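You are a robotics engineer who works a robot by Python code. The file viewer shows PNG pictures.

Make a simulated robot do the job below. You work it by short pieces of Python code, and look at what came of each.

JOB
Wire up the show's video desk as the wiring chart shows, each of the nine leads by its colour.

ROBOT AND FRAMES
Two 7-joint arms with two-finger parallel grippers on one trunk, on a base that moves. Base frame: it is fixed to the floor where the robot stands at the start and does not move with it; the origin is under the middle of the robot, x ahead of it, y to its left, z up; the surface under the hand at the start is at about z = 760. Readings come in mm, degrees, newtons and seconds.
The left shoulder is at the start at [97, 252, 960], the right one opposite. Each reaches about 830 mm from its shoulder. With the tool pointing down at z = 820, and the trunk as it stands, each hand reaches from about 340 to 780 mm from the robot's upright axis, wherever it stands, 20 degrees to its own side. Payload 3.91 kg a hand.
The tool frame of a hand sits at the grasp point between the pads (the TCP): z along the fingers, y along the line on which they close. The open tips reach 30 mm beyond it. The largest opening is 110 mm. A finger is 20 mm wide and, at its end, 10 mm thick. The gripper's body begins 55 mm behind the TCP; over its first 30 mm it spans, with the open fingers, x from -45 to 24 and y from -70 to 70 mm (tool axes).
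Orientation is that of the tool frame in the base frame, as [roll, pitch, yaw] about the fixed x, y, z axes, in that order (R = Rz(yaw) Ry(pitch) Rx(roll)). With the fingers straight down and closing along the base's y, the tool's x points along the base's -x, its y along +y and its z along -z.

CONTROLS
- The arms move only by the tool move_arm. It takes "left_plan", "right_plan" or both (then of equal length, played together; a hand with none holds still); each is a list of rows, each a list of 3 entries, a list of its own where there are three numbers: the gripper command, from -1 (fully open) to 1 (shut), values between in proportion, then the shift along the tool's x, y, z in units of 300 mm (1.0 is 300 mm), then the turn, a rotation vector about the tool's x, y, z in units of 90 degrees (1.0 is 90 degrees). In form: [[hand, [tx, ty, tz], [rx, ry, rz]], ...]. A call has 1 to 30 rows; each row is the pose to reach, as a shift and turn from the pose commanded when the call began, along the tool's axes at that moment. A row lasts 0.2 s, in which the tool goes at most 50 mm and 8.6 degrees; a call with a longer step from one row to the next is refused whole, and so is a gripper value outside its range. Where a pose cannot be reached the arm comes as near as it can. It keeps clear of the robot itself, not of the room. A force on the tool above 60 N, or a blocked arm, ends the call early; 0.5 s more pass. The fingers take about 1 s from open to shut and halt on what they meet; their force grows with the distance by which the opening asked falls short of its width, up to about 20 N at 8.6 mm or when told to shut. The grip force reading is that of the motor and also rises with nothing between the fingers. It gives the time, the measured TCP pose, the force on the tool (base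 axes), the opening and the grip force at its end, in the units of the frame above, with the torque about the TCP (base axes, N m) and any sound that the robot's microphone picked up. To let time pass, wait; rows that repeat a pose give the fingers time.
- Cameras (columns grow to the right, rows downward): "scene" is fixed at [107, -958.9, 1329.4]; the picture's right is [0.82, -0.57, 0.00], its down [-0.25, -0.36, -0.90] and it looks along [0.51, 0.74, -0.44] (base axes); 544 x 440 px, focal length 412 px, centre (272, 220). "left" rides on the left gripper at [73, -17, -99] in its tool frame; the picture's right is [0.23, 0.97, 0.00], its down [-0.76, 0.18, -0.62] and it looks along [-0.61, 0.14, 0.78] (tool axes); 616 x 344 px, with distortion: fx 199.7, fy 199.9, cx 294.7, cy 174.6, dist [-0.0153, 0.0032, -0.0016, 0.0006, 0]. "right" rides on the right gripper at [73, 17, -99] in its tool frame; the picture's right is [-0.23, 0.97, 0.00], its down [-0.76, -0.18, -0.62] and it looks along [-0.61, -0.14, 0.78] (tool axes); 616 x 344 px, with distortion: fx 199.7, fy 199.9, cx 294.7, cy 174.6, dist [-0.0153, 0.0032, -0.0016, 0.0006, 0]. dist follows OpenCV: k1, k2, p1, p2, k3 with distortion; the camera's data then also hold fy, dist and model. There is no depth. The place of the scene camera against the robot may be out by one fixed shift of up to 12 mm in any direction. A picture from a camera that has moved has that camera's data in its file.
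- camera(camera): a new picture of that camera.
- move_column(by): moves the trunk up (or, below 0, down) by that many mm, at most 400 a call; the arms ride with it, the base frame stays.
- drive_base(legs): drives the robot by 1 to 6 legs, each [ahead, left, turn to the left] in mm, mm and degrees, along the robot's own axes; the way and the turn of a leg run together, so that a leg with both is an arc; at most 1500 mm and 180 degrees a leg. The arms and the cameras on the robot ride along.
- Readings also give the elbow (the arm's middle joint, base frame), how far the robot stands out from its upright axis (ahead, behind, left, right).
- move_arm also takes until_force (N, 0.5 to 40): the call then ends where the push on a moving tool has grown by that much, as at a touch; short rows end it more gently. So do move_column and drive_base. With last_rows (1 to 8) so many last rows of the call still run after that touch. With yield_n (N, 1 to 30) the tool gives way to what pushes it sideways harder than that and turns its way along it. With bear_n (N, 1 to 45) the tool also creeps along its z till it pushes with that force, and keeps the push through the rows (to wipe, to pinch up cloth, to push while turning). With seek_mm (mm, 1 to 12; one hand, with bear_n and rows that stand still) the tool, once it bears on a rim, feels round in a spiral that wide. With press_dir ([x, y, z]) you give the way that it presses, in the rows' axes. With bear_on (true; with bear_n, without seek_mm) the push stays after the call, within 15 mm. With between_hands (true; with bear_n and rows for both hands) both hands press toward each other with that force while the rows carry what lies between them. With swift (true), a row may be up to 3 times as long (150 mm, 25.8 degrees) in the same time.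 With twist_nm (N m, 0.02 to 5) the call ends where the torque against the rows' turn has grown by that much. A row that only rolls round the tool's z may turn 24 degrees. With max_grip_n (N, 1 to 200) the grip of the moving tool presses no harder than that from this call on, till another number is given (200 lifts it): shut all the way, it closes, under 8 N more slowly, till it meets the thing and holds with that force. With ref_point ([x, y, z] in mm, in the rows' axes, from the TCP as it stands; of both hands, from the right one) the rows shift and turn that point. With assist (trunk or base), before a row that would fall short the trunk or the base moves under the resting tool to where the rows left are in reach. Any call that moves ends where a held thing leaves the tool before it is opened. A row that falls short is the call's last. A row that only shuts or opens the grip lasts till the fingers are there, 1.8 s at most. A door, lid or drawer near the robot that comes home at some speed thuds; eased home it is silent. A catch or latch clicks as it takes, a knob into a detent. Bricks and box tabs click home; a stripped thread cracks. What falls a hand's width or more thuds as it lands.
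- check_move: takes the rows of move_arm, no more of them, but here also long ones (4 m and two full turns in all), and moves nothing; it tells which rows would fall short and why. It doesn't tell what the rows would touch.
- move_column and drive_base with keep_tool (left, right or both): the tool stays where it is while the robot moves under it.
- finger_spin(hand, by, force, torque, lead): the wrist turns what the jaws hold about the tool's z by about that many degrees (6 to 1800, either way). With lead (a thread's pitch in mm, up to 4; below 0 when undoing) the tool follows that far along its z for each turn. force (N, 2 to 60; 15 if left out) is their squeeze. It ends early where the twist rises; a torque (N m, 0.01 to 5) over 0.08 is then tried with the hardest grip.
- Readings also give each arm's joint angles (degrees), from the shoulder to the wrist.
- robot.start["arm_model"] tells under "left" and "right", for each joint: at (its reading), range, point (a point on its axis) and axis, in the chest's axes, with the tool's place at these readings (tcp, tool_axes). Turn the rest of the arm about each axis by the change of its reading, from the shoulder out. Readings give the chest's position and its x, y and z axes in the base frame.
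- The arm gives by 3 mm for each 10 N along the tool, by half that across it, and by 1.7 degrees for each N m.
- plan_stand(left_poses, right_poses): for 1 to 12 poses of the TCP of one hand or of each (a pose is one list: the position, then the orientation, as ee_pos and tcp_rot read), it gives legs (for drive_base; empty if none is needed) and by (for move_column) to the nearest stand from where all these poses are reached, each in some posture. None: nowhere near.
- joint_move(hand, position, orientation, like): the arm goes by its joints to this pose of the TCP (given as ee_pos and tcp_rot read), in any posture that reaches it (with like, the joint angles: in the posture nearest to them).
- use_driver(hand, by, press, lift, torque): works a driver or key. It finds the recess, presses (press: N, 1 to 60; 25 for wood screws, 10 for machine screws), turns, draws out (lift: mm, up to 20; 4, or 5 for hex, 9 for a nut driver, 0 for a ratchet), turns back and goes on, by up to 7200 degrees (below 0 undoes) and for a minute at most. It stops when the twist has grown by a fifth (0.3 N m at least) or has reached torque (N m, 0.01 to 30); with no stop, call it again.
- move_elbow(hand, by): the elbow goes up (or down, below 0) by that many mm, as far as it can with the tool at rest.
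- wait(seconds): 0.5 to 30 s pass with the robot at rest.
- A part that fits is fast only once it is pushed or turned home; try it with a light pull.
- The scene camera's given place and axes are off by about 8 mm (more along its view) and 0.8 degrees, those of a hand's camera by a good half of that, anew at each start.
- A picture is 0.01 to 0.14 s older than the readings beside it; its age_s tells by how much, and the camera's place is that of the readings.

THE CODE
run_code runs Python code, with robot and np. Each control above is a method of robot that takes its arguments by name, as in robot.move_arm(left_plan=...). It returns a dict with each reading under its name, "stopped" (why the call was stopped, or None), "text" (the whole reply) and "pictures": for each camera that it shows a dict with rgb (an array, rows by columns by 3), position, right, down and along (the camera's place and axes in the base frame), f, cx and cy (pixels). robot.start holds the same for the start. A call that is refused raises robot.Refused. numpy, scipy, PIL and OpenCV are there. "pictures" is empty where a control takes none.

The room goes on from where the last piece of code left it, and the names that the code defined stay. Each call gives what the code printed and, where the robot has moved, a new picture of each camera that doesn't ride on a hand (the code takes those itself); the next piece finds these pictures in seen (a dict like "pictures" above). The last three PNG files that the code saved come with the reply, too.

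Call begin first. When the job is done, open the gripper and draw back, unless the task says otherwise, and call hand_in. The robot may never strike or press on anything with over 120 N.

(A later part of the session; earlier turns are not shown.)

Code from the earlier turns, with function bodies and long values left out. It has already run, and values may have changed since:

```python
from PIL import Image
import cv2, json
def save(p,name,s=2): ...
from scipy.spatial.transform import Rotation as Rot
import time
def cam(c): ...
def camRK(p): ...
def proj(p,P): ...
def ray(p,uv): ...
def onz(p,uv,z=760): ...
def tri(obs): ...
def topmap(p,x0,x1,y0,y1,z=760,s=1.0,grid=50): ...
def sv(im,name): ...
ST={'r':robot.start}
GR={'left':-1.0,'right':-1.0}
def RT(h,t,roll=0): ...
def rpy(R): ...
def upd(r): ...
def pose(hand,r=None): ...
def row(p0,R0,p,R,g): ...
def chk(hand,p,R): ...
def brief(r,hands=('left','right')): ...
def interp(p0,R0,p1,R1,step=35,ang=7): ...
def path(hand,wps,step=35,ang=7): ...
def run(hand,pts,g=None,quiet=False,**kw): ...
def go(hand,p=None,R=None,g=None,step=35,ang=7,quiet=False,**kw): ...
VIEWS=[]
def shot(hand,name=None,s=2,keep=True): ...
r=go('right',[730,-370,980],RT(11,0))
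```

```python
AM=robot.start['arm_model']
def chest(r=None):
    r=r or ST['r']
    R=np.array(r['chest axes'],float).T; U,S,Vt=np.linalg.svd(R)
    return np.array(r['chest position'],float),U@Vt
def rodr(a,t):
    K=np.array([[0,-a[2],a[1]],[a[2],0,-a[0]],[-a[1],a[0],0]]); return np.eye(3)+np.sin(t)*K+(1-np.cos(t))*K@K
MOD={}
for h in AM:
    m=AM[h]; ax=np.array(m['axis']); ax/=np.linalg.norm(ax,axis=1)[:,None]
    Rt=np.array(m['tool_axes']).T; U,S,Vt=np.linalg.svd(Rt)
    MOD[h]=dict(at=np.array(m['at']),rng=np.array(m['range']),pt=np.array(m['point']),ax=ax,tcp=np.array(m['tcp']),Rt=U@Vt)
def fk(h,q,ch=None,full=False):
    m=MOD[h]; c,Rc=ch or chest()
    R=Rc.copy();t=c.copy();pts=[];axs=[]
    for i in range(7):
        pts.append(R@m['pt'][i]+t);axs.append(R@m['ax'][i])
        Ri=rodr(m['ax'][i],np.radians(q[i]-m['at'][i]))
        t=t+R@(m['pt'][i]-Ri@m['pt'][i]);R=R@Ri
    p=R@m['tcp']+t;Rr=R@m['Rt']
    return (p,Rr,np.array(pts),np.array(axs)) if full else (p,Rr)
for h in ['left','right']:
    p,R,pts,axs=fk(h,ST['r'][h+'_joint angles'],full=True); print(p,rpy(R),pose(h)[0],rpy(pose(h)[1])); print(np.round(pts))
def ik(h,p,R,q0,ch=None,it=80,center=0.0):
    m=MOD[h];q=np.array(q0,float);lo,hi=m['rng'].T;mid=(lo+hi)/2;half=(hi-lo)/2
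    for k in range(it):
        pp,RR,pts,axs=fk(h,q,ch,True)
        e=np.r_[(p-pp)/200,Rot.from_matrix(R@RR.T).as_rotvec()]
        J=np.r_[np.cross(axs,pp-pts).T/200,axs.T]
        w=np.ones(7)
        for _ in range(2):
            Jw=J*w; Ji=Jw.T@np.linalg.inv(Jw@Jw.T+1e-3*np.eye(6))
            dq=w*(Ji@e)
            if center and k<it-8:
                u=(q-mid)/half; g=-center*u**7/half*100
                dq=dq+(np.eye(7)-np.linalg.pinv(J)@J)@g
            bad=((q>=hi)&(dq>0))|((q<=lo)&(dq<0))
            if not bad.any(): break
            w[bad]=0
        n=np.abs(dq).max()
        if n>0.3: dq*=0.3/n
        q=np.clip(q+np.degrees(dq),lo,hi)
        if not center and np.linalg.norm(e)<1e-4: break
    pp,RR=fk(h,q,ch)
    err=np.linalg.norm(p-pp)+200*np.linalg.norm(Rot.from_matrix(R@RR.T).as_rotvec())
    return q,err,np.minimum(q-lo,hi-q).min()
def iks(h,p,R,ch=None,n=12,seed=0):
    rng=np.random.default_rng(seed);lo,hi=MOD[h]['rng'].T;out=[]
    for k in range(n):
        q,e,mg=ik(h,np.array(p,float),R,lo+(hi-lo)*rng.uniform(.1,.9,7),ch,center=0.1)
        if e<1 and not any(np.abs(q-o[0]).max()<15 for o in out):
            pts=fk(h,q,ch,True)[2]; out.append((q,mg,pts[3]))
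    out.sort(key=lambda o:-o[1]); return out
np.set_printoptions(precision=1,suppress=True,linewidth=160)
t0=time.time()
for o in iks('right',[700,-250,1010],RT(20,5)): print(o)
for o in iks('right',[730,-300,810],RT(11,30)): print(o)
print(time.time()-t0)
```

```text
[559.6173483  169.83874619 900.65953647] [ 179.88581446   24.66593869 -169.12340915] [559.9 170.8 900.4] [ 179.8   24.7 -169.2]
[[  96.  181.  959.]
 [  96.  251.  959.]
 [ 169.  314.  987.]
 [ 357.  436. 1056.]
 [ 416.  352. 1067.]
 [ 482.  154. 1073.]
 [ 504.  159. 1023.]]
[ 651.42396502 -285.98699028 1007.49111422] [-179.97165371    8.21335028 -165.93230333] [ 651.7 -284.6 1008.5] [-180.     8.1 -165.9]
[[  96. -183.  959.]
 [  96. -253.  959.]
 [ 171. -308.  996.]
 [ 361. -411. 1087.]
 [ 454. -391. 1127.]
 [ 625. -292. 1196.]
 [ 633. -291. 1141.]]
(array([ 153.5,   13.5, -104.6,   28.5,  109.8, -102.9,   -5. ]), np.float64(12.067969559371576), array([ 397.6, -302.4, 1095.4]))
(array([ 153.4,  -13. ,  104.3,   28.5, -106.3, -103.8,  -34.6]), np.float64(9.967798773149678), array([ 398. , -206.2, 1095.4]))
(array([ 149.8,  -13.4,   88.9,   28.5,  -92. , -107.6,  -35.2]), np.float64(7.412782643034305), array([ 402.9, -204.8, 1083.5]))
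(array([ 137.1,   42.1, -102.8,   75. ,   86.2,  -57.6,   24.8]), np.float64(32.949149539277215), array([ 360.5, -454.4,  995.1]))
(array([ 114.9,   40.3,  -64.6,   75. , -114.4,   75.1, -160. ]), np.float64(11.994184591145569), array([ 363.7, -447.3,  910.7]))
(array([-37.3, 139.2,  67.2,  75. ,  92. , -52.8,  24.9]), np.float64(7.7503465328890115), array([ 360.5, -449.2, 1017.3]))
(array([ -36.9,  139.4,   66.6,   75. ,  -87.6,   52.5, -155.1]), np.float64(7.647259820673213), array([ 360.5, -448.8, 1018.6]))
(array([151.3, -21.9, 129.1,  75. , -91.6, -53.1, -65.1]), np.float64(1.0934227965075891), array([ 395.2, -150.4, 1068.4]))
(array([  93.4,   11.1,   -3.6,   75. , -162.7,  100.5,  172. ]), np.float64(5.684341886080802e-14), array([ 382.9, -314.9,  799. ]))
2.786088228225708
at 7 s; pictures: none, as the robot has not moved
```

```python
r=go('right',[520,-330,1040],RT(11,15))
sol=iks('right',[520,-330,1060],RT(11,25),n=20)
for o in sol: print(o)
```

```text
t=9.0 stopped=None
 right p=[518.4, -328.2, 1038.1] rpy=[-179.8, 14.9, -169.3] F=[0.2, 0.4, -1.3] T=[-0.01, 0.0, -0.02] w=110.0 gf=0.1 q=[-15.0, 122.8, 87.1, 98.3, 106.5, -102.1, 32.6]
 extra: {"right joints allow a turn about the tool's z of": [140.0, -200.0]}
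(array([ -1.1, 120.5,  73.3, 102.2, 107.6, -90.4,  31.3]), np.float64(24.601623321593152), array([ 224.9, -525. , 1104.9]))
(array([ 19.2, 127.4,  44.6, 102.2, 118.8, -77.3,  25.7]), np.float64(19.57866617684317), array([ 186.6, -504.4, 1160.4]))
(array([  14.9,  125.1,   51.1,  102.2,  -64.3,   80.6, -152.6]), np.float64(19.41883519348127), array([ 195.8, -511.7, 1146.2]))
(array([ 151. ,   59.1,  -69.9,  102.2,  -83.2,  105.3, -145.5]), np.float64(9.718933106814703), array([ 271.9, -523.9, 1045.7]))
(array([ 150.8,   59. ,  -69.8,  102.2,   96.7, -105.4,   34.5]), np.float64(9.63965888060946), array([ 272.2, -523.8, 1045.5]))
at 9 s; pictures: scene
```

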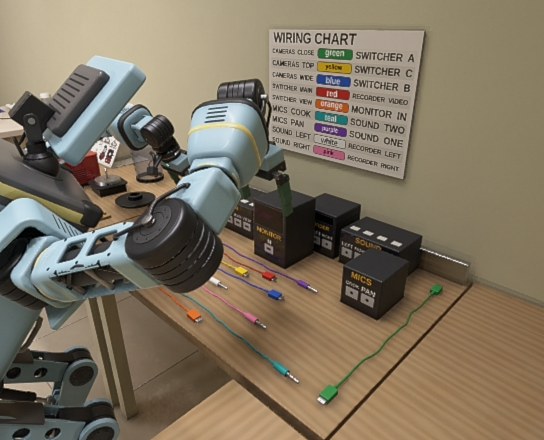

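```python
def jm(hand,p,R,like):
    r=upd(robot.joint_move(hand=hand,position=[float(x) for x in p],orientation=rpy(R).tolist(),like=[float(x) for x in like])); brief(r,(hand,)); return r
q,e,mg=ik('right',np.array([520,-330,1040.]),RT(11,30),[150,55,-80,102,96,-100,34],center=0.1); print(q,e,mg)
try:
    r=jm('right',[520,-330,1040],RT(11,30),q)
except robot.Refused as ex: print(ex)
```

```text
[ 146.    62.9  -66.9  108.7   93.2 -100.    35.9] 3.2813911719596965e-14 14.996254290795505
it found no way there; nothing moved
at 9 s; pictures: scene
```

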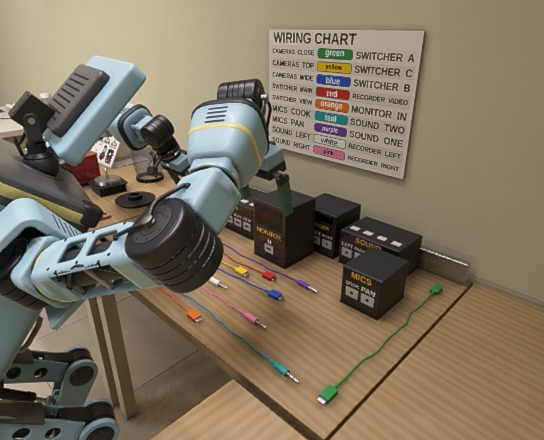

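```python
qc=np.array(ST['r']['right_joint angles'])
for p in [[520,-330,1040],[450,-400,1000],[420,-450,980],[400,-500,980],[380,-520,1000],[420,-550,980]]:
  for t in [30,45]:
    p=np.array(p,float)
    qa,e1,m1=ik('right',p,RT(11,t),qc); qb,e2,m2=ik('right',p,RT(11,t),[150,55,-80,102,96,-100,34],center=0.02)
    P=np.array([fk('right',qa+(qb-qa)*s)[0] for s in np.linspace(0,1,21)])
    print(p,t,qa,qb,round(e1),round(e2),'dev',round(np.linalg.norm(P-p,axis=1).max()),'dz',round((P[:,2]-p[2]).min()))
```

```text
[ 520. -330. 1040.] 30 [-14.8 115.4  89.1 108.8  99.  -90.8  35. ] [149.5  63.5 -71.4 108.7  94.3 -98.2  35.8] 0 0 dev 186 dz -54
[ 520. -330. 1040.] 45 [-15.8 107.9  90.1 119.2  89.4 -78.8  38.8] [145.3  70.9 -67.9 119.1  86.1 -85.4  38.5] 0 0 dev 134 dz -31
[ 450. -400. 1000.] 30 [-13.4  96.7  89.5 120.5  99.6 -93.5  28.3] [145.   82.8 -67.4 120.5  98.3 -96.2  28.8] 0 0 dev 43 dz -13
[ 450. -400. 1000.] 45 [-14.3  88.1  90.4 128.9  92.5 -80.3  28.5] [142.   92.1 -66.4 128.9  92.9 -79.5  28.5] 0 0 dev 13 dz 0
[ 420. -450.  980.] 30 [-12.8  86.6  89.4 121.6  99.2 -95.5  19.5] [142.4  93.7 -66.8 121.5 100.  -93.9  19.3] 0 0 dev 21 dz 0
[ 420. -450.  980.] 45 [-13.4  77.5  90.1 128.7  94.6 -81.6  17.6] [141.  103.6 -68.2 128.7  97.2 -75.3  17. ] 0 0 dev 80 dz -1
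[ 400. -500.  980.] 30 [-11.1  81.2  90.3 117.1  99.  -99.3  10.1] [141.5  99.7 -65.8 117.1 101.5 -94.6   9.2] 0 0 dev 58 dz -1
[ 400. -500.  980.] 45 [-11.3  72.2  90.9 123.3  97.  -85.2   7.2] [141.5 109.5 -68.8 123.3 101.6 -75.9   5.7] 0 0 dev 118 dz 0
[ 380. -520. 1000.] 30 [  -7.9   80.5   92.5  114.   100.3 -105.     7.1] [142.  101.  -61.9 114.  103.4 -99.2   5.8] 0 0 dev 65 dz 0
[ 380. -520. 1000.] 45 [ -7.8  71.7  93.5 119.9  99.3 -91.3   4.1] [142.8 110.8 -65.4 119.9 104.9 -80.8   1.9] 0 0 dev 124 dz 0
[ 420. -550.  980.] 30 [-12.3  82.7  89.1 106.4  96.8 -98.3   0.4] [141.   98.  -67.5 106.4  99.4 -94.5  -0.1] 0 0 dev 55 dz -1
[ 420. -550.  980.] 45 [-12.4  74.1  89.4 112.5  97.  -83.8  -2. ] [140.7 107.2 -70.6 112.5 102.1 -75.7  -3.4] 0 0 dev 119 dz -1
at 9 s; pictures: none, as the robot has not moved
```

```python
r=go('right',[450,-400,1010],RT(11,40))
qb,e2,m2=ik('right',np.array([450,-400,1010.]),RT(11,40),[150,80,-70,122,96,-90,30],center=0.02);print(qb)
try:
    r=jm('right',[450,-400,1010],RT(11,40),qb)
except robot.Refused as ex: print(ex)
```

```text
t=10.2 stopped=None
 right p=[451.9, -399.0, 1008.9] rpy=[179.6, 40.2, -169.1] F=[0.1, 0.3, 0.5] T=[-0.04, 0.0, -0.03] w=110.0 gf=0.0 q=[-11.6, 91.9, 89.2, 125.0, 95.9, -85.6, 28.4]
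 extra: {"right joints allow a turn about the tool's z of": [140.0, -200.0]}
[142.1  87.8 -63.7 125.   95.5 -87.2  28.5]
t=16.3 stopped=None
 right p=[450.0, -400.8, 1009.7] rpy=[-180.0, 39.9, -169.0] F=[0.4, -0.6, -0.6] T=[0.02, -0.02, 0.05] w=110.0 gf=0.0 q=[-10.4, 92.3, 89.2, 124.4, 96.5, -86.8, 28.1]
at 16 s; pictures: scene
```

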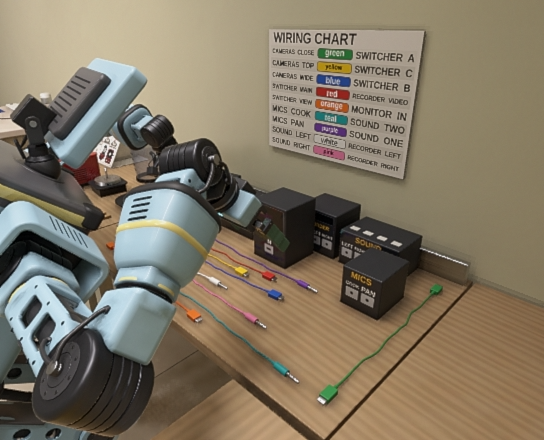

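```python
print(r['text'])
p=np.array([470,-380,1000.]);R=RT(11,35)
qb,e2,m2=ik('right',p,R,[140,70,-70,122,96,-90,30]);print(qb,e2)
try:
    r=jm('right',p,R,qb)
except robot.Refused as ex: print(ex)
```

```text
time: 16.3
left_ee_pos: [560.1, 170.8, 900.3]
left_tcp_rot: [179.8, 24.7, -169.2]
left_ft_force: [-0.3, 0.4, 0.7]
left_wrist_torque: [0.03, 0.0, -0.03]
left_width: 109.8
left_gripper_force: 0.0
left_joint angles: [150.7, 38.7, -96.5, 110.7, 84.6, -87.8, 82.3]
left_elbow: [356.8, 436.6, 1057.8]
right_ee_pos: [450.0, -400.8, 1009.7]
right_tcp_rot: [-180.0, 39.9, -169.0]
right_ft_force: [0.4, -0.6, -0.6]
right_wrist_torque: [0.02, -0.02, 0.05]
right_width: 110.0
right_gripper_force: 0.0
right_joint angles: [-10.4, 92.3, 89.2, 124.4, 96.5, -86.8, 28.1]
right_elbow: [129.8, -583.3, 985.4]
trunk travel left (down, up): [-219.0, 296.0]
robot x, y, heading: [-0.2, -0.1, -0.1]
stands out: [592.0, 323.0, 502.0, 651.0]
chest position: [81.5, -0.4, 967.2]
chest axes: [[0.7861, 0.0, -0.6181], [0.0, 1.0, 0.0], [0.6181, 0.0, 0.7861]]
[143.6  80.6 -66.4 121.7  94.7 -91.6  31.7] 5.538960112217138e-07
t=22.7 stopped=None
 right p=[470.2, -380.6, 998.4] rpy=[-179.9, 34.9, -169.1] F=[0.0, 0.2, 0.0] T=[0.0, -0.02, 0.03] w=110.0 gf=0.1 q=[-21.9, 100.1, 102.6, 120.0, 97.4, -92.5, 31.5]
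at 23 s; pictures: scene
```

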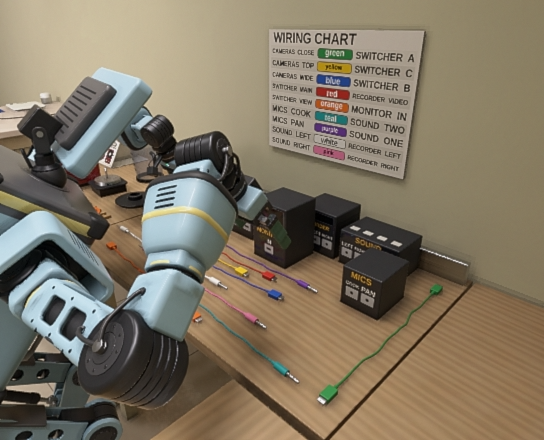

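```python
p=np.array([540,-330,980.]);R=RT(11,30)
for o in iks('right',p,R,n=20): print(o)
qb,e2,m2=ik('right',p,R,[135,55,-75,112,96,-90,30]);print(qb,e2)
qc=np.array(ST['r']['right_joint angles'])
P=np.array([fk('right',qc+(qb-qc)*s)[0] for s in np.linspace(0,1,11)]);print(P)
try:
    r=jm('right',p,R,qb)
except robot.Refused as ex: print(ex)
```

```text
(array([ -5.9, 114.8,  73.4, 110.6,  99. , -81.5,  34.2]), np.float64(32.24960493795233), array([ 226.5, -540.5, 1045.8]))
(array([  17.9,  122. ,   42. ,  110.6,  -71.2,   67.6, -149.3]), np.float64(22.677955231405775), array([ 194.3, -521.8, 1107.4]))
(array([ 22.1, 124.9,  35.6, 110.6, 111.9, -63.8,  29.1]), np.float64(22.068308696162546), array([ 186.7, -513.1, 1123.9]))
(array([ 138.2,   63.7,  -62.1,  110.6,  -91.3,   97.9, -144.7]), np.float64(17.105962934529032), array([ 270.1, -536.8,  975.7]))
(array([137.3,  63.5, -61. , 110.6,  88.4, -98.4,  35.3]), np.float64(16.634566488018237), array([ 271.4, -536.3,  973.9]))
[144.6  64.9 -70.2 110.6  90.7 -94.7  35.3] 3.9391761263606416e-06
[[ 470.8 -378.4 1000.6]
 [ 463.5 -411.9  999.6]
 [ 456.7 -440.5  992. ]
 [ 454.  -459.3  978.7]
 [ 458.1 -465.2  962.9]
 [ 469.5 -457.3  949.1]
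 [ 486.1 -437.2  941.1]
 [ 504.3 -408.5  940.9]
 [ 520.5 -376.8  948.4]
 [ 532.6 -348.5  961.9]
 [ 540.  -330.   980. ]]
t=29.6 stopped=None
 right p=[539.5, -330.3, 979.5] rpy=[-179.8, 29.9, -168.8] F=[0.2, 1.0, -0.2] T=[0.02, 0.0, 0.02] w=110.0 gf=0.1 q=[136.8, 63.8, -62.6, 111.1, 88.0, -96.9, 35.4]
at 30 s; pictures: scene
```

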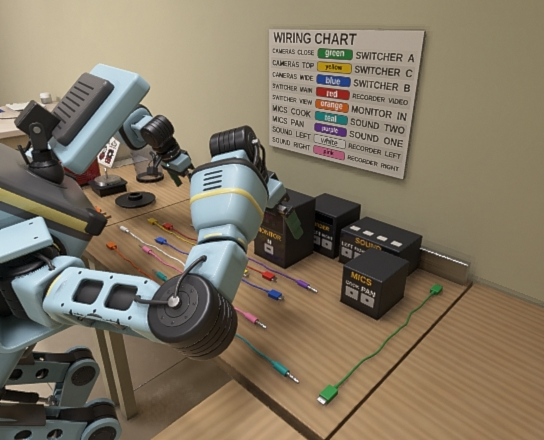

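```python
def reach(hand,wps,q=None,verbose=True):
    q=np.array(ST['r'][hand+'_joint angles']) if q is None else q
    worst=0;mm=999
    for p,R in path(hand,wps):
        q,e,mg=ik(hand,p,R,q,it=30,center=0.03); worst=max(worst,e);mm=min(mm,mg)
    if verbose: print('reach err %.1f margin %.1f'%(worst,mm),q)
    return worst
W=[([700,-320,970],RT(50,25)),([760,-300,960],RT(90,25))]
reach('right',W)
r=go('right',*W[0]); a=shot('right','r1.png')
r=go('right',*W[1]); a=shot('right','r2.png')
r=go('right',[730,-340,950],RT(-10,20)); a=shot('right','r3.png')
```

```text
reach err 59.5 margin 4.0 [ 145.2   13.6  -69.4    6.    92.1 -107.8  -89.7]
t=31.3 stopped=None
 right p=[700.0, -320.1, 970.1] rpy=[179.7, 25.2, -129.8] F=[-0.6, -0.9, -0.2] T=[0.01, -0.02, 0.02] w=110.0 gf=0.1 q=[136.8, 36.3, -63.9, 53.8, 90.6, -97.5, -30.2]
 extra: {"right joints allow a turn about the tool's z of": [200.0, -140.0]}
t=32.8 stopped=None
 right p=[727.4, -310.3, 966.7] rpy=[-179.8, 25.0, -111.1] F=[-0.8, -0.4, 0.0] T=[-0.01, -0.02, 0.02] w=110.0 gf=0.1 q=[143.2, 18.3, -65.1, 14.4, 89.1, -102.0, -67.5]
 extra: {'right hand out of reach, approached as far as the arm can': 'row 4 (row 4: the arm is stretched; short by 13.0 mm and 7.0 degrees)', "right joints allow a turn about the tool's z of": [240.0, -100.0]}
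t=35.7 stopped=None
 right p=[731.1, -339.2, 949.7] rpy=[180.0, 20.0, 170.0] F=[-0.7, -0.2, -0.9] T=[-0.01, 0.03, -0.02] w=110.0 gf=0.0 q=[137.6, 31.3, -70.6, 52.6, 71.2, -96.4, 28.2]
 extra: {"right joints allow a turn about the tool's z of": [150.0, -200.0]}
at 36 s; pictures: scene, r1.png, r2.png, r3.png
```

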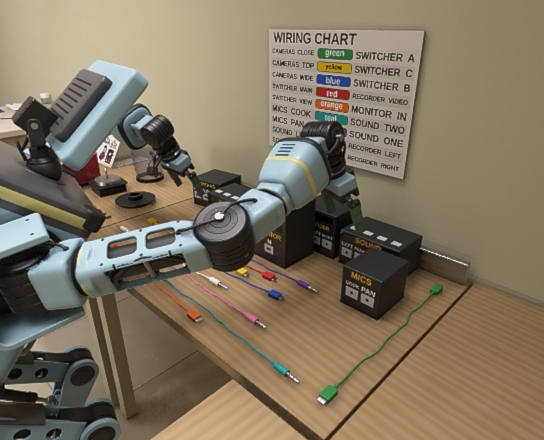

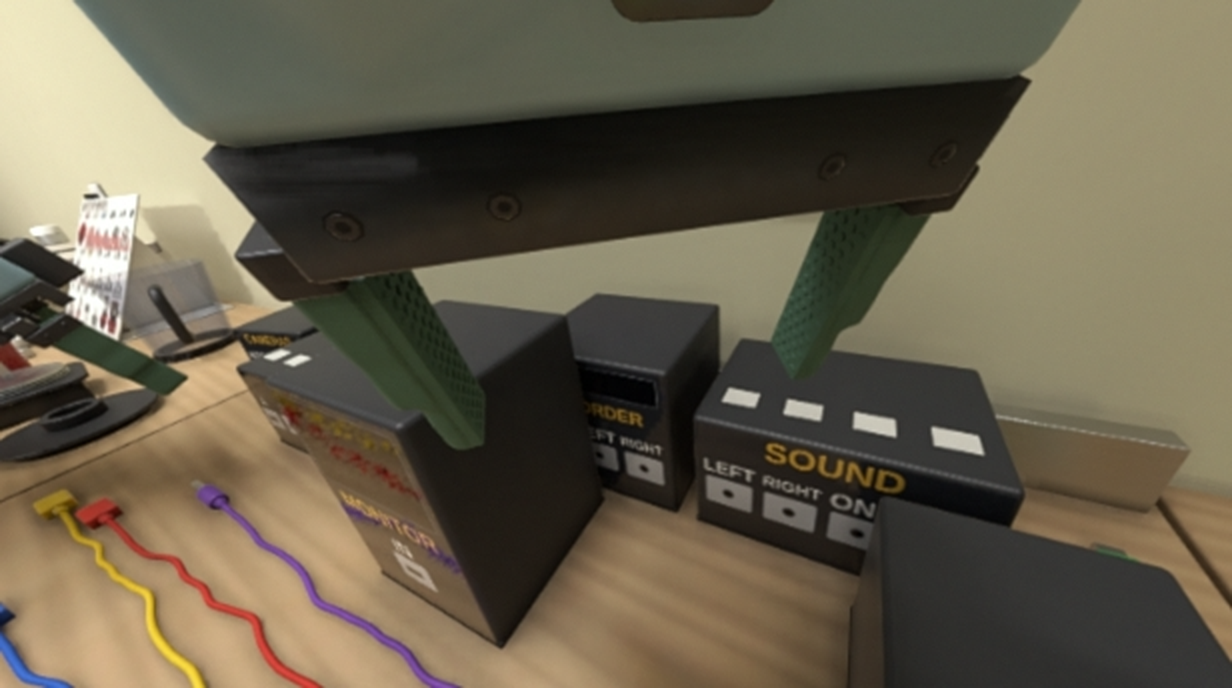

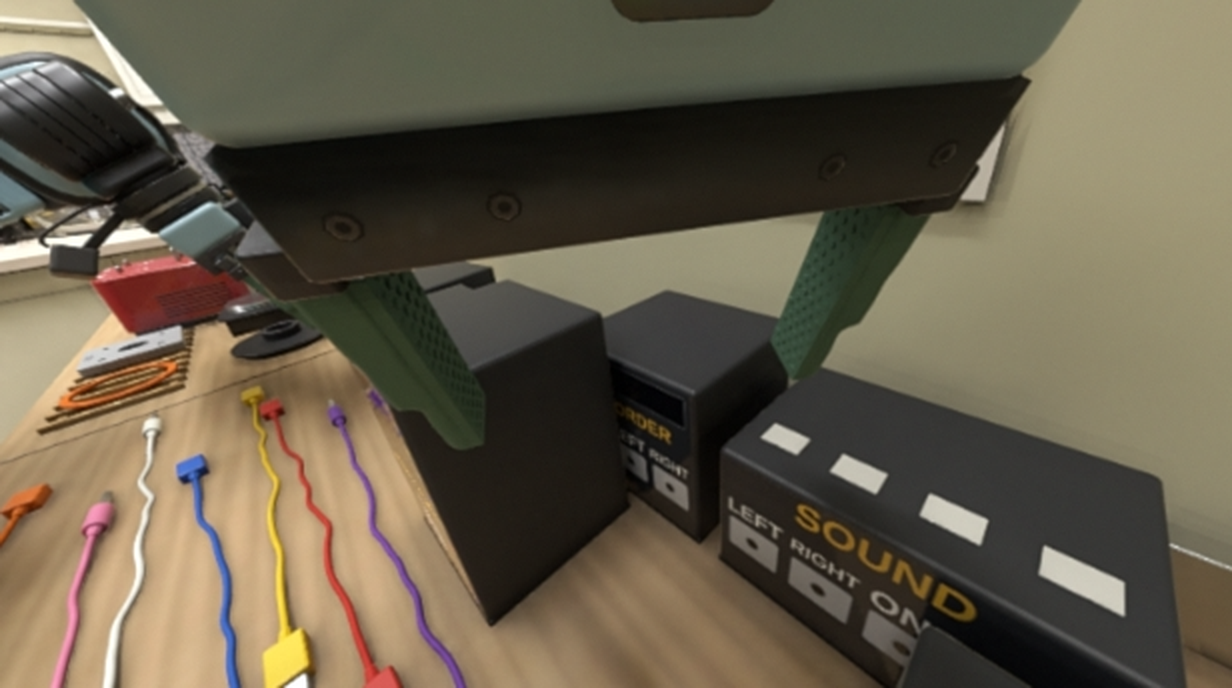

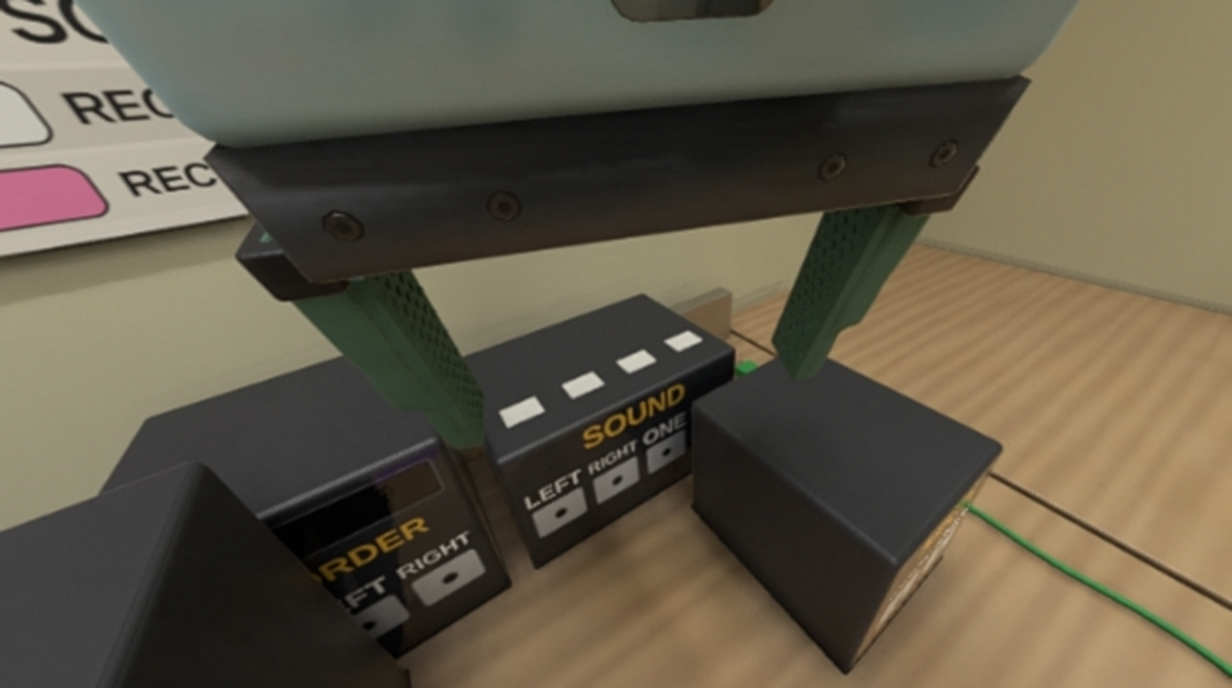

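```python
def D(U,V,s=2): return np.array([615-((U+0.5)/s-0.5),343-((V+0.5)/s-0.5)])
C={
'mon_bfr':{1:(474,556),2:(556,551),3:(573,577),5:(501,645),6:(491,624)},
'mon_bbr':{5:(602,501),6:(628,508),7:(409,672)},
'mon_tbr':{2:(499,290),3:(526,306),5:(566,317),6:(601,314),7:(203,462)},
'mon_tfl':{2:(241,473),3:(250,512)},
'mon_bfl':{1:(226,618),2:(395,594),3:(408,612),5:(382,571)},
'rec_bfr':{1:(571,401),2:(605,407),3:(627,421),5:(677,511),6:(700,542),7:(510,584)},
'rec_tfr':{3:(617,324),5:(674,378),6:(697,395),7:(440,437)},
'rec_tbr':{3:(603,251),5:(718,305),2:(575,247)},
'rec_tbl':{3:(470,265),5:(597,295),6:(668,291),7:(147,418)},
'snd_bfl':{1:(591,396),2:(622,403),3:(644,417),5:(699,518),6:(720,556),7:(536,569)},
'snd_tfl':{5:(697,413),6:(722,450),7:(501,461)},
'snd_tfr':{5:(1022,490),7:(735,349),1:(779,257)},
'snd_tbr':{5:(977,371),7:(644,294),6:(1160,478)},
'mic_bfl':{1:(803,497),2:(786,507),3:(819,546),7:(848,672)},
'mic_bfr':{1:(945,459),2:(889,479),3:(930,522)},
'mic_bbl':{1:(722,387),2:(730,401),3:(759,423),7:(692,506)},
'mic_tfl':{2:(815,442),3:(862,487),7:(893,565)},
'mic_tfr':{1:(988,318),2:(934,409),3:(996,459),7:(1001,447)},
'mic_tbl':{7:(693,405),5:(882,498),1:(723,277)},
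'snd_L':{1:(614,353),2:(643,375),3:(670,391),5:(728,493),6:(752,543),7:(560,512)},
'snd_R':{1:(661,345),2:(681,367),3:(711,384),5:(789,512),6:(818,590),7:(617,480)},
'snd_1':{1:(707,337),2:(719,360),5:(856,533),7:(666,452)},
'rec_R':{1:(532,368),2:(577,389),3:(600,403),5:(644,468),6:(670,487),7:(450,576)},
'rec_L':{1:(482,377),5:(599,455),6:(630,461),7:(369,625)},
'mic_C':{1:(857,437),2:(829,477),3:(869,520)},
'mic_P':{1:(920,422),2:(876,465),3:(919,510)},
'mon_I':{1:(320,541),2:(460,554),3:(476,578),5:(415,573)},
}
HD=np.radians(11.2); Rd=np.array([[np.cos(HD),np.sin(HD),0],[-np.sin(HD),np.cos(HD),0],[0,0,1]])
X0={}
for k,o in C.items():
    X,res=tri([(VIEWS[i],D(*uv)) for i,uv in o.items()]); X0[k]=X
    print(k,X,'desk',Rd@X,'res',np.abs(res).max())
```

```text
mon_bfr [ 650.9 -226.2  769.2] desk [ 594.6 -348.3  769.2] res 0.9
mon_bbr [ 761.1 -207.4  772.9] desk [ 706.3 -351.3  772.9] res 1.6
mon_tbr [ 766.1 -201.8  931.6] desk [ 712.3 -346.8  931.6] res 3.2
mon_tfl [ 626.2 -120.4  938.7] desk [ 590.8 -239.7  938.7] res 0.1
mon_bfl [ 626.5 -112.1  770.6] desk [ 592.8 -231.7  770.6] res 1.1
rec_bfr [ 788.7 -259.5  767.6] desk [ 723.3 -407.8  767.6] res 0.8
rec_tfr [ 794.1 -258.9  889. ] desk [ 728.7 -408.2  889. ] res 2.4
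rec_tbr [ 896.5 -238.   894.2] desk [ 833.2 -407.6  894.2] res 0.9
rec_tbl [ 878.9 -112.1  891.8] desk [ 840.4 -280.7  891.8] res 1.2
snd_bfl [ 792.  -276.5  768.6] desk [ 723.2 -425.1  768.6] res 0.8
snd_tfl [ 788.7 -281.6  869.3] desk [ 718.9 -429.5  869.3] res 1.6
snd_tfr [ 822.5 -438.   865.1] desk [ 721.7 -589.4  865.1] res 1.7
snd_tbr [ 930.6 -417.1  865.9] desk [ 831.9 -589.9  865.9] res 0.3
mic_bfl [ 674.2 -410.7  768.8] desk [ 581.5 -533.8  768.8] res 0.6
mic_bfr [ 692.7 -503.8  769. ] desk [ 581.7 -628.7  769. ] res 0.3
mic_bbl [ 785.2 -385.8  771.1] desk [ 695.3 -531.   771.1] res 0.9
mic_tfl [ 677.  -413.1  858.6] desk [ 583.9 -536.7  858.6] res 0.4
mic_tfr [ 693.9 -502.   863. ] desk [ 583.2 -627.2  863. ] res 0.8
mic_tbl [ 785.3 -386.3  865.2] desk [ 695.3 -531.5  865.2] res 0.6
snd_L [ 794.7 -300.4  806.6] desk [ 721.2 -449.   806.6] res 0.6
snd_R [ 802.8 -339.   805.8] desk [ 721.6 -488.5  805.8] res 1.2
snd_1 [ 809.8 -377.5  805.8] desk [ 721.  -527.6  805.8] res 0.5
rec_R [ 781.8 -237.   806.5] desk [ 720.8 -384.3  806.5] res 1.2
rec_L [ 771.7 -200.7  809. ] desk [ 718.  -346.8  809. ] res 1.2
mic_C [ 679.1 -437.6  805.3] desk [ 581.1 -561.2  805.3] res 0.1
mic_P [ 686.3 -476.4  805.5] desk [ 580.7 -600.7  805.5] res 0.4
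mon_I [ 638.4 -168.3  805.4] desk [ 593.6 -289.1  805.4] res 1.6
at 36 s; pictures: none, as the robot has not moved
```

```python
def rest(t=0.5): return upd(robot.wait(seconds=t))
def W(u,v,z): return Rd.T@np.array([u,v,z],float)
def DK(p): return Rd@np.asarray(p,float)
H0=11.2
def look(hand,name=None,s=2):
    rest(); return shot(hand,name,s)
def sheet(ids,name,cols=3):
    ims=[VIEWS[i]['rgb'][::-1,::-1].copy() for i in ids]
    for im,i in zip(ims,ids): cv2.putText(im,str(i),(5,20),0,0.7,(255,0,0),2)
    while len(ims)%cols: ims.append(np.zeros_like(ims[0]))
    sv(np.vstack([np.hstack(ims[i:i+cols]) for i in range(0,len(ims),cols)]),name)
n0=len(VIEWS)
RV=[(W(620,-450,940),RT(H0,20)),(W(650,-445,870),RT(H0,25)),(W(600,-445,850),RT(H0,35)),(W(520,-450,860),RT(H0+20,30)),(W(510,-520,850),RT(H0-20,30)),
    (W(500,-580,850),RT(H0,30)),(W(480,-540,930),RT(H0+15,10)),(W(480,-400,900),RT(H0-25,25)),(W(500,-300,860),RT(H0,30)),(W(450,-330,900),RT(H0,20,20)),(W(450,-420,900),RT(H0,20,-20)),(W(520,-250,920),RT(H0+35,15))]
reach('right',RV)
for p,R in RV:
    r=go('right',p,R,quiet=True)
    if r['stopped']: break
    look('right')
r=go('right',W(450,-480,960),RT(H0,25))
sheet(range(n0,len(VIEWS)),'s.png')
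```

```text
reach err 0.0 margin 9.9 [140.2  37.7 -79.3  99.7  98.  -91.6  17.7]
t=59.6 stopped=None
 right p=[534.2, -387.7, 961.1] rpy=[179.9, 24.9, -168.9] F=[0.6, -0.1, -0.3] T=[-0.03, -0.02, 0.01] w=110.0 gf=0.0 q=[130.8, 69.2, -59.8, 107.2, 89.2, -98.5, 26.1]
 extra: {"right joints allow a turn about the tool's z of": [140.0, -190.0]}
at 60 s; pictures: scene, s.png
```

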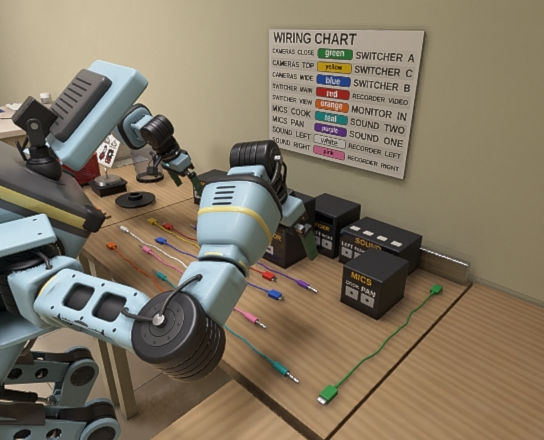

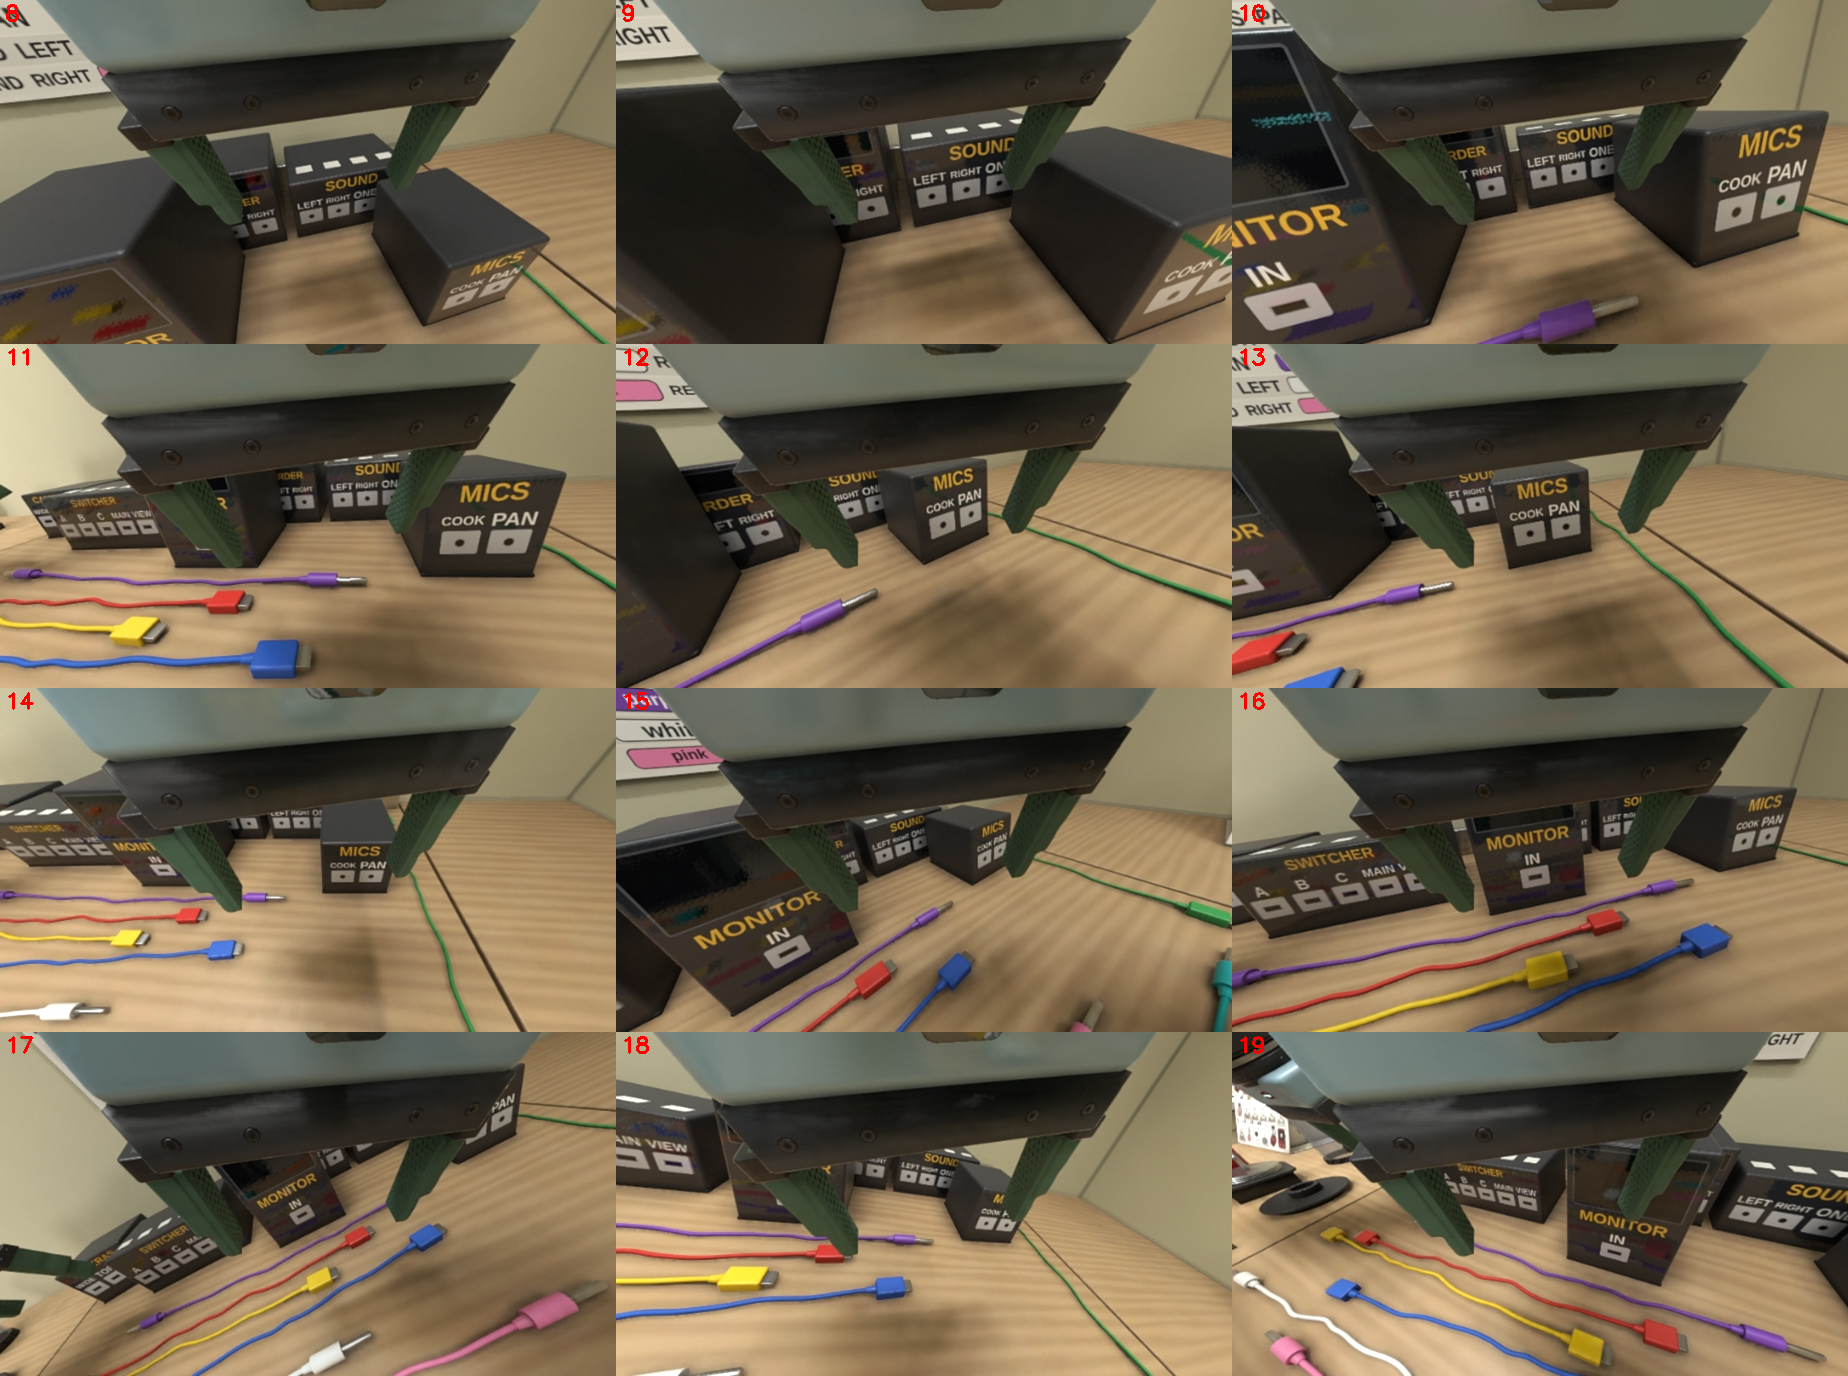

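```python
n0=len(VIEWS)
LV=[(W(600,110,860),RT(H0+10,30)),(W(630,120,850),RT(H0+25,30)),(W(560,60,870),RT(H0-15,25)),(W(550,0,850),RT(H0,35)),(W(550,-70,860),RT(H0+20,25)),
    (W(550,-130,850),RT(H0-10,30)),(W(500,-200,880),RT(H0-25,25)),(W(480,-80,930),RT(H0,10)),(W(500,-40,900),RT(H0,20,20)),(W(500,20,900),RT(H0,20,-20)),(W(560,50,950),RT(H0-40,10)),(W(540,30,930),RT(H0+35,15))]
reach('left',LV)
for p,R in LV:
    r=go('left',p,R,quiet=True)
    if r['stopped']: break
    look('left')
r=go('left',W(480,60,960),RT(H0,25))
sheet(range(n0,len(VIEWS)),'s.png')
```

```text
reach err 0.0 margin 10.8 [ 153.1   28.5  -92.6  102.    99.9 -101.8  118.2]
t=84.0 stopped=None
 left p=[458.9, 151.8, 958.0] rpy=[-179.9, 25.3, -168.8] F=[-0.1, 0.4, 0.2] T=[-0.02, 0.0, 0.04] w=109.8 gf=0.0 q=[156.2, 39.3, -86.0, 124.8, 95.1, -98.1, 95.8]
 extra: {"left joints allow a turn about the tool's z of": [260.0, -70.0]}
at 84 s; pictures: scene, s.png
```

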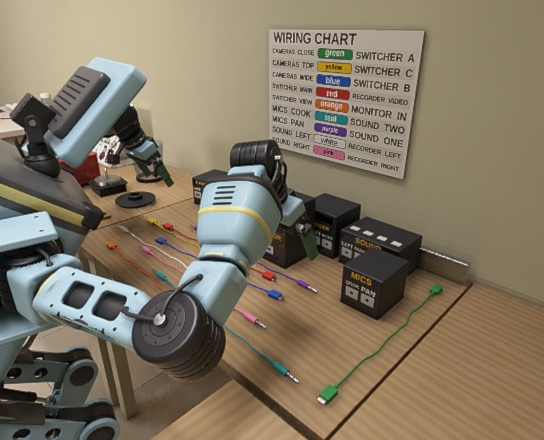

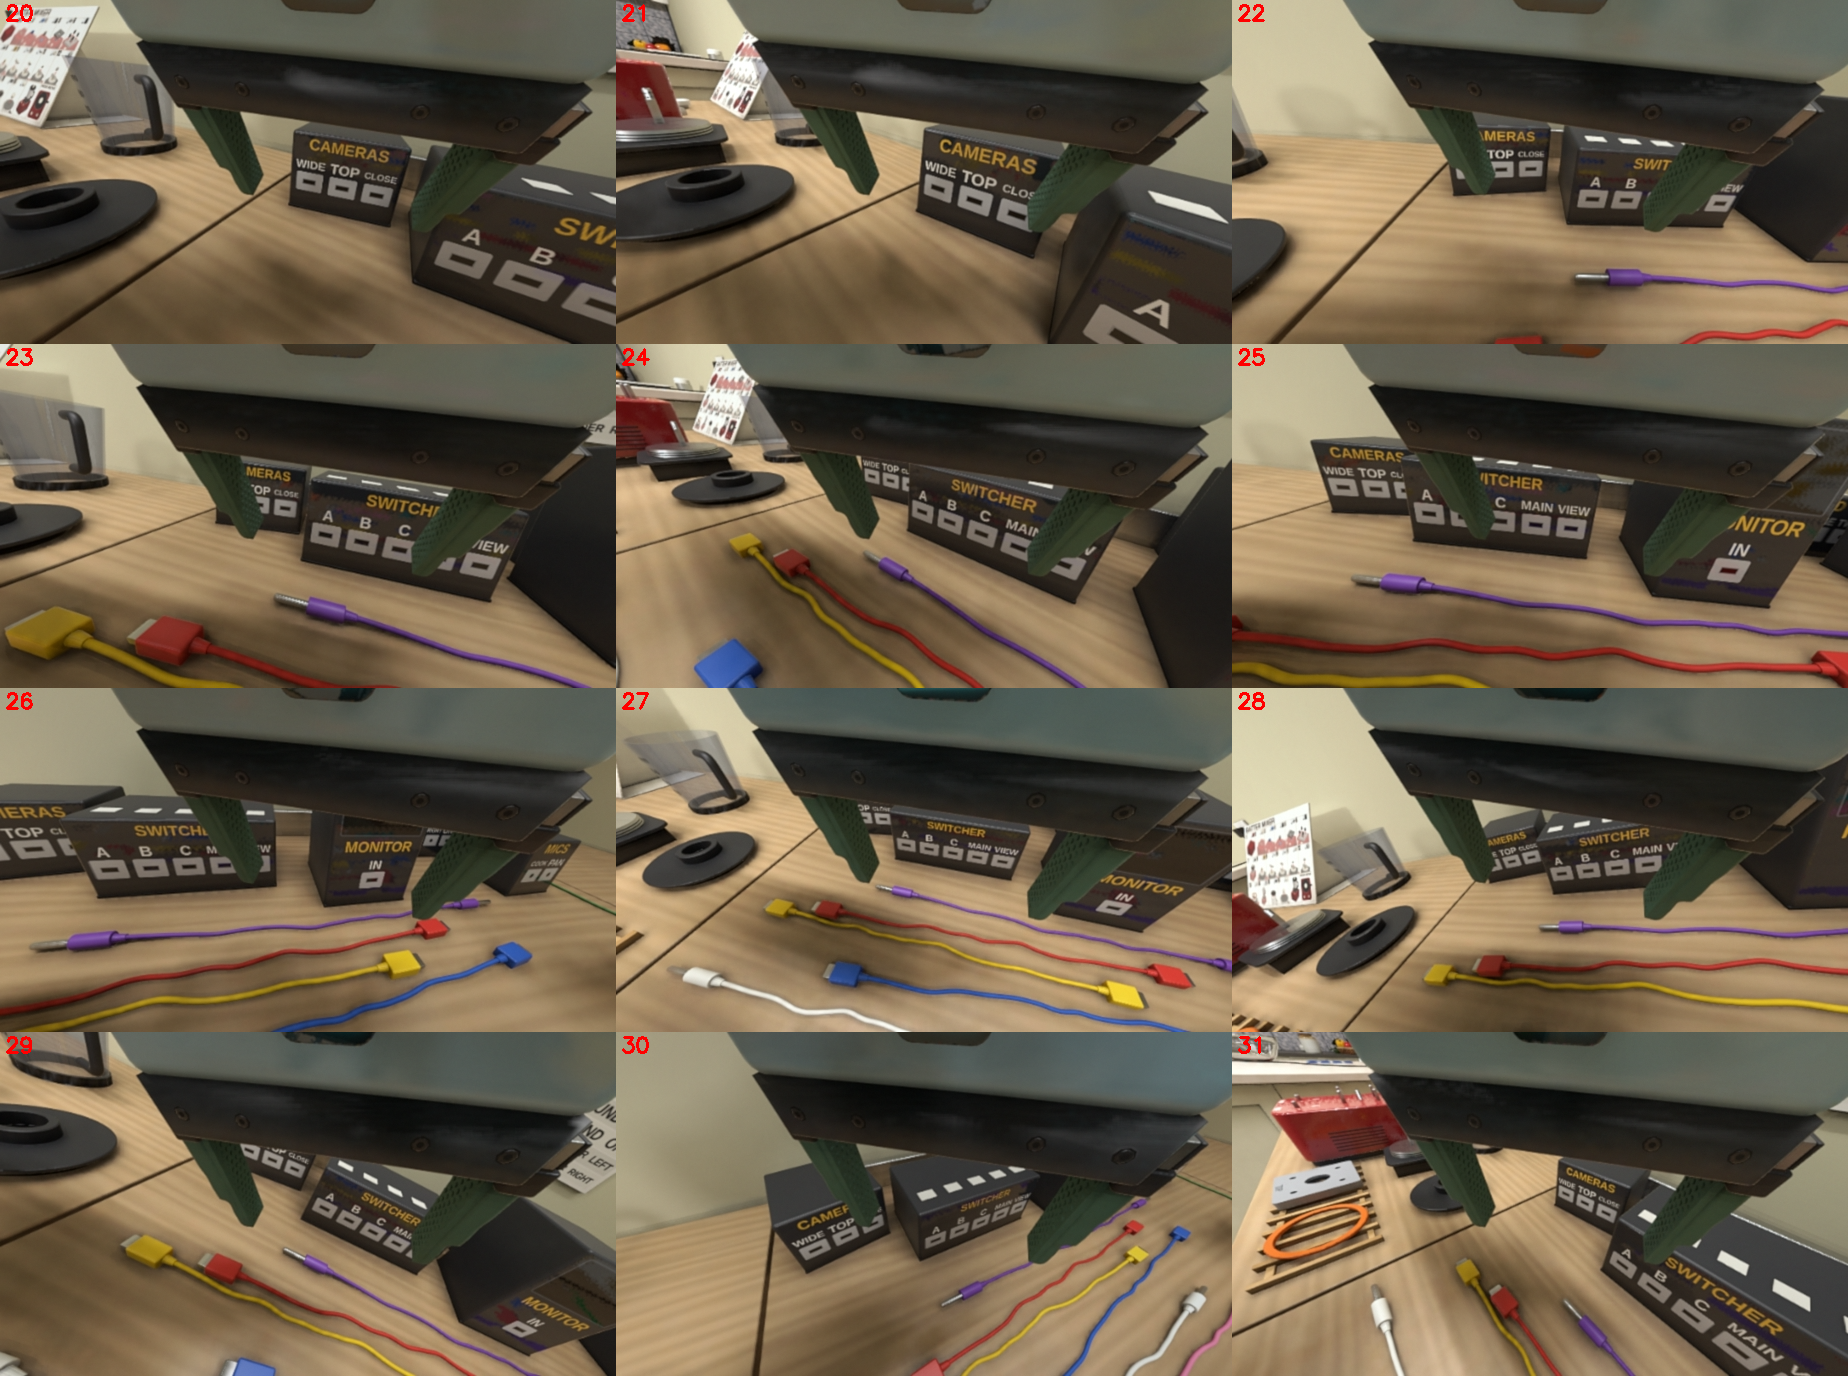

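```python
def S(i,U,V,n0=20):
    k=i-n0; return (VIEWS[i],D(U-616*(k%3),V-344*(k//3),1))
C2={'cam_W':[(20,310,182),(21,938,189),(25,1343,487),(30,816,1249)],
'cam_T':[(20,342,189),(21,973,201),(25,1378,489),(22,1501,170),(30,848,1236)],
'cam_C':[(20,376,196),(21,1013,214),(22,1531,169),(23,287,509)],
'sw_A':[(20,463,261),(22,1593,200),(23,323,535),(26,107,869),(25,1429,513)],
'sw_B':[(20,526,281),(22,1627,201),(23,358,543),(26,148,868),(24,950,523)],
'sw_C':[(23,397,551),(26,188,867),(24,982,535),(29,369,1228)],
'sw_M':[(25,1536,526),(27,977,857),(28,1647,863)],
'sw_V':[(25,1571,528),(23,481,567),(27,1003,861),(22,1720,203)]}
for k,o in C2.items():
    X,res=tri([S(*a) for a in o]); X0[k]=X; print(k,DK(X),np.abs(res).max())
def rect(p,c,e1,e2,w,h,s=4):
    a=(np.arange(int(w*s))+0.5)/s-w/2; b=(np.arange(int(h*s))+0.5)/s-h/2
    P=c+a[None,:,None]*e1+b[:,None,None]*e2
    uv=proj(p,P).astype(np.float32)
    return cv2.remap(p['rgb'],uv[...,0],uv[...,1],cv2.INTER_CUBIC)
def hv(h): h=np.radians(h); return np.array([np.cos(h),np.sin(h),0.])
def rv_(h): return hv(h-90)
DN=np.array([0,0,-1.]); UP=-DN
ims=[rect(VIEWS[10],X0['mon_I'],rv_(H0),DN,100,80,6),rect(VIEWS[10],X0['mic_C'],rv_(H0),DN,100,80,6),rect(VIEWS[20],X0['sw_A'],rv_(H0),DN,100,80,6)]
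for im in ims:
    for k in range(0,100,10): cv2.line(im,(k*6,470),(k*6,480),(255,0,0),1)
    for k in range(0,80,10): cv2.line(im,(0,k*6),(10,k*6),(255,0,0),1)
sv(np.hstack(ims),'s.png')
```

```text
cam_W [690.  156.4 801.5] 3.3
cam_T [696.8 117.1 800.7] 2.8
cam_C [714.2  78.6 796.7] 2.2
sw_A [634.6   6.4 802.4] 1.9
sw_B [637.4 -33.8 801.4] 4.0
sw_C [647.5 -72.6 797.6] 3.5
sw_M [ 644.7 -115.6  797.6] 1.8
sw_V [ 639.5 -156.   802.2] 2.2
at 84 s; pictures: s.png
```

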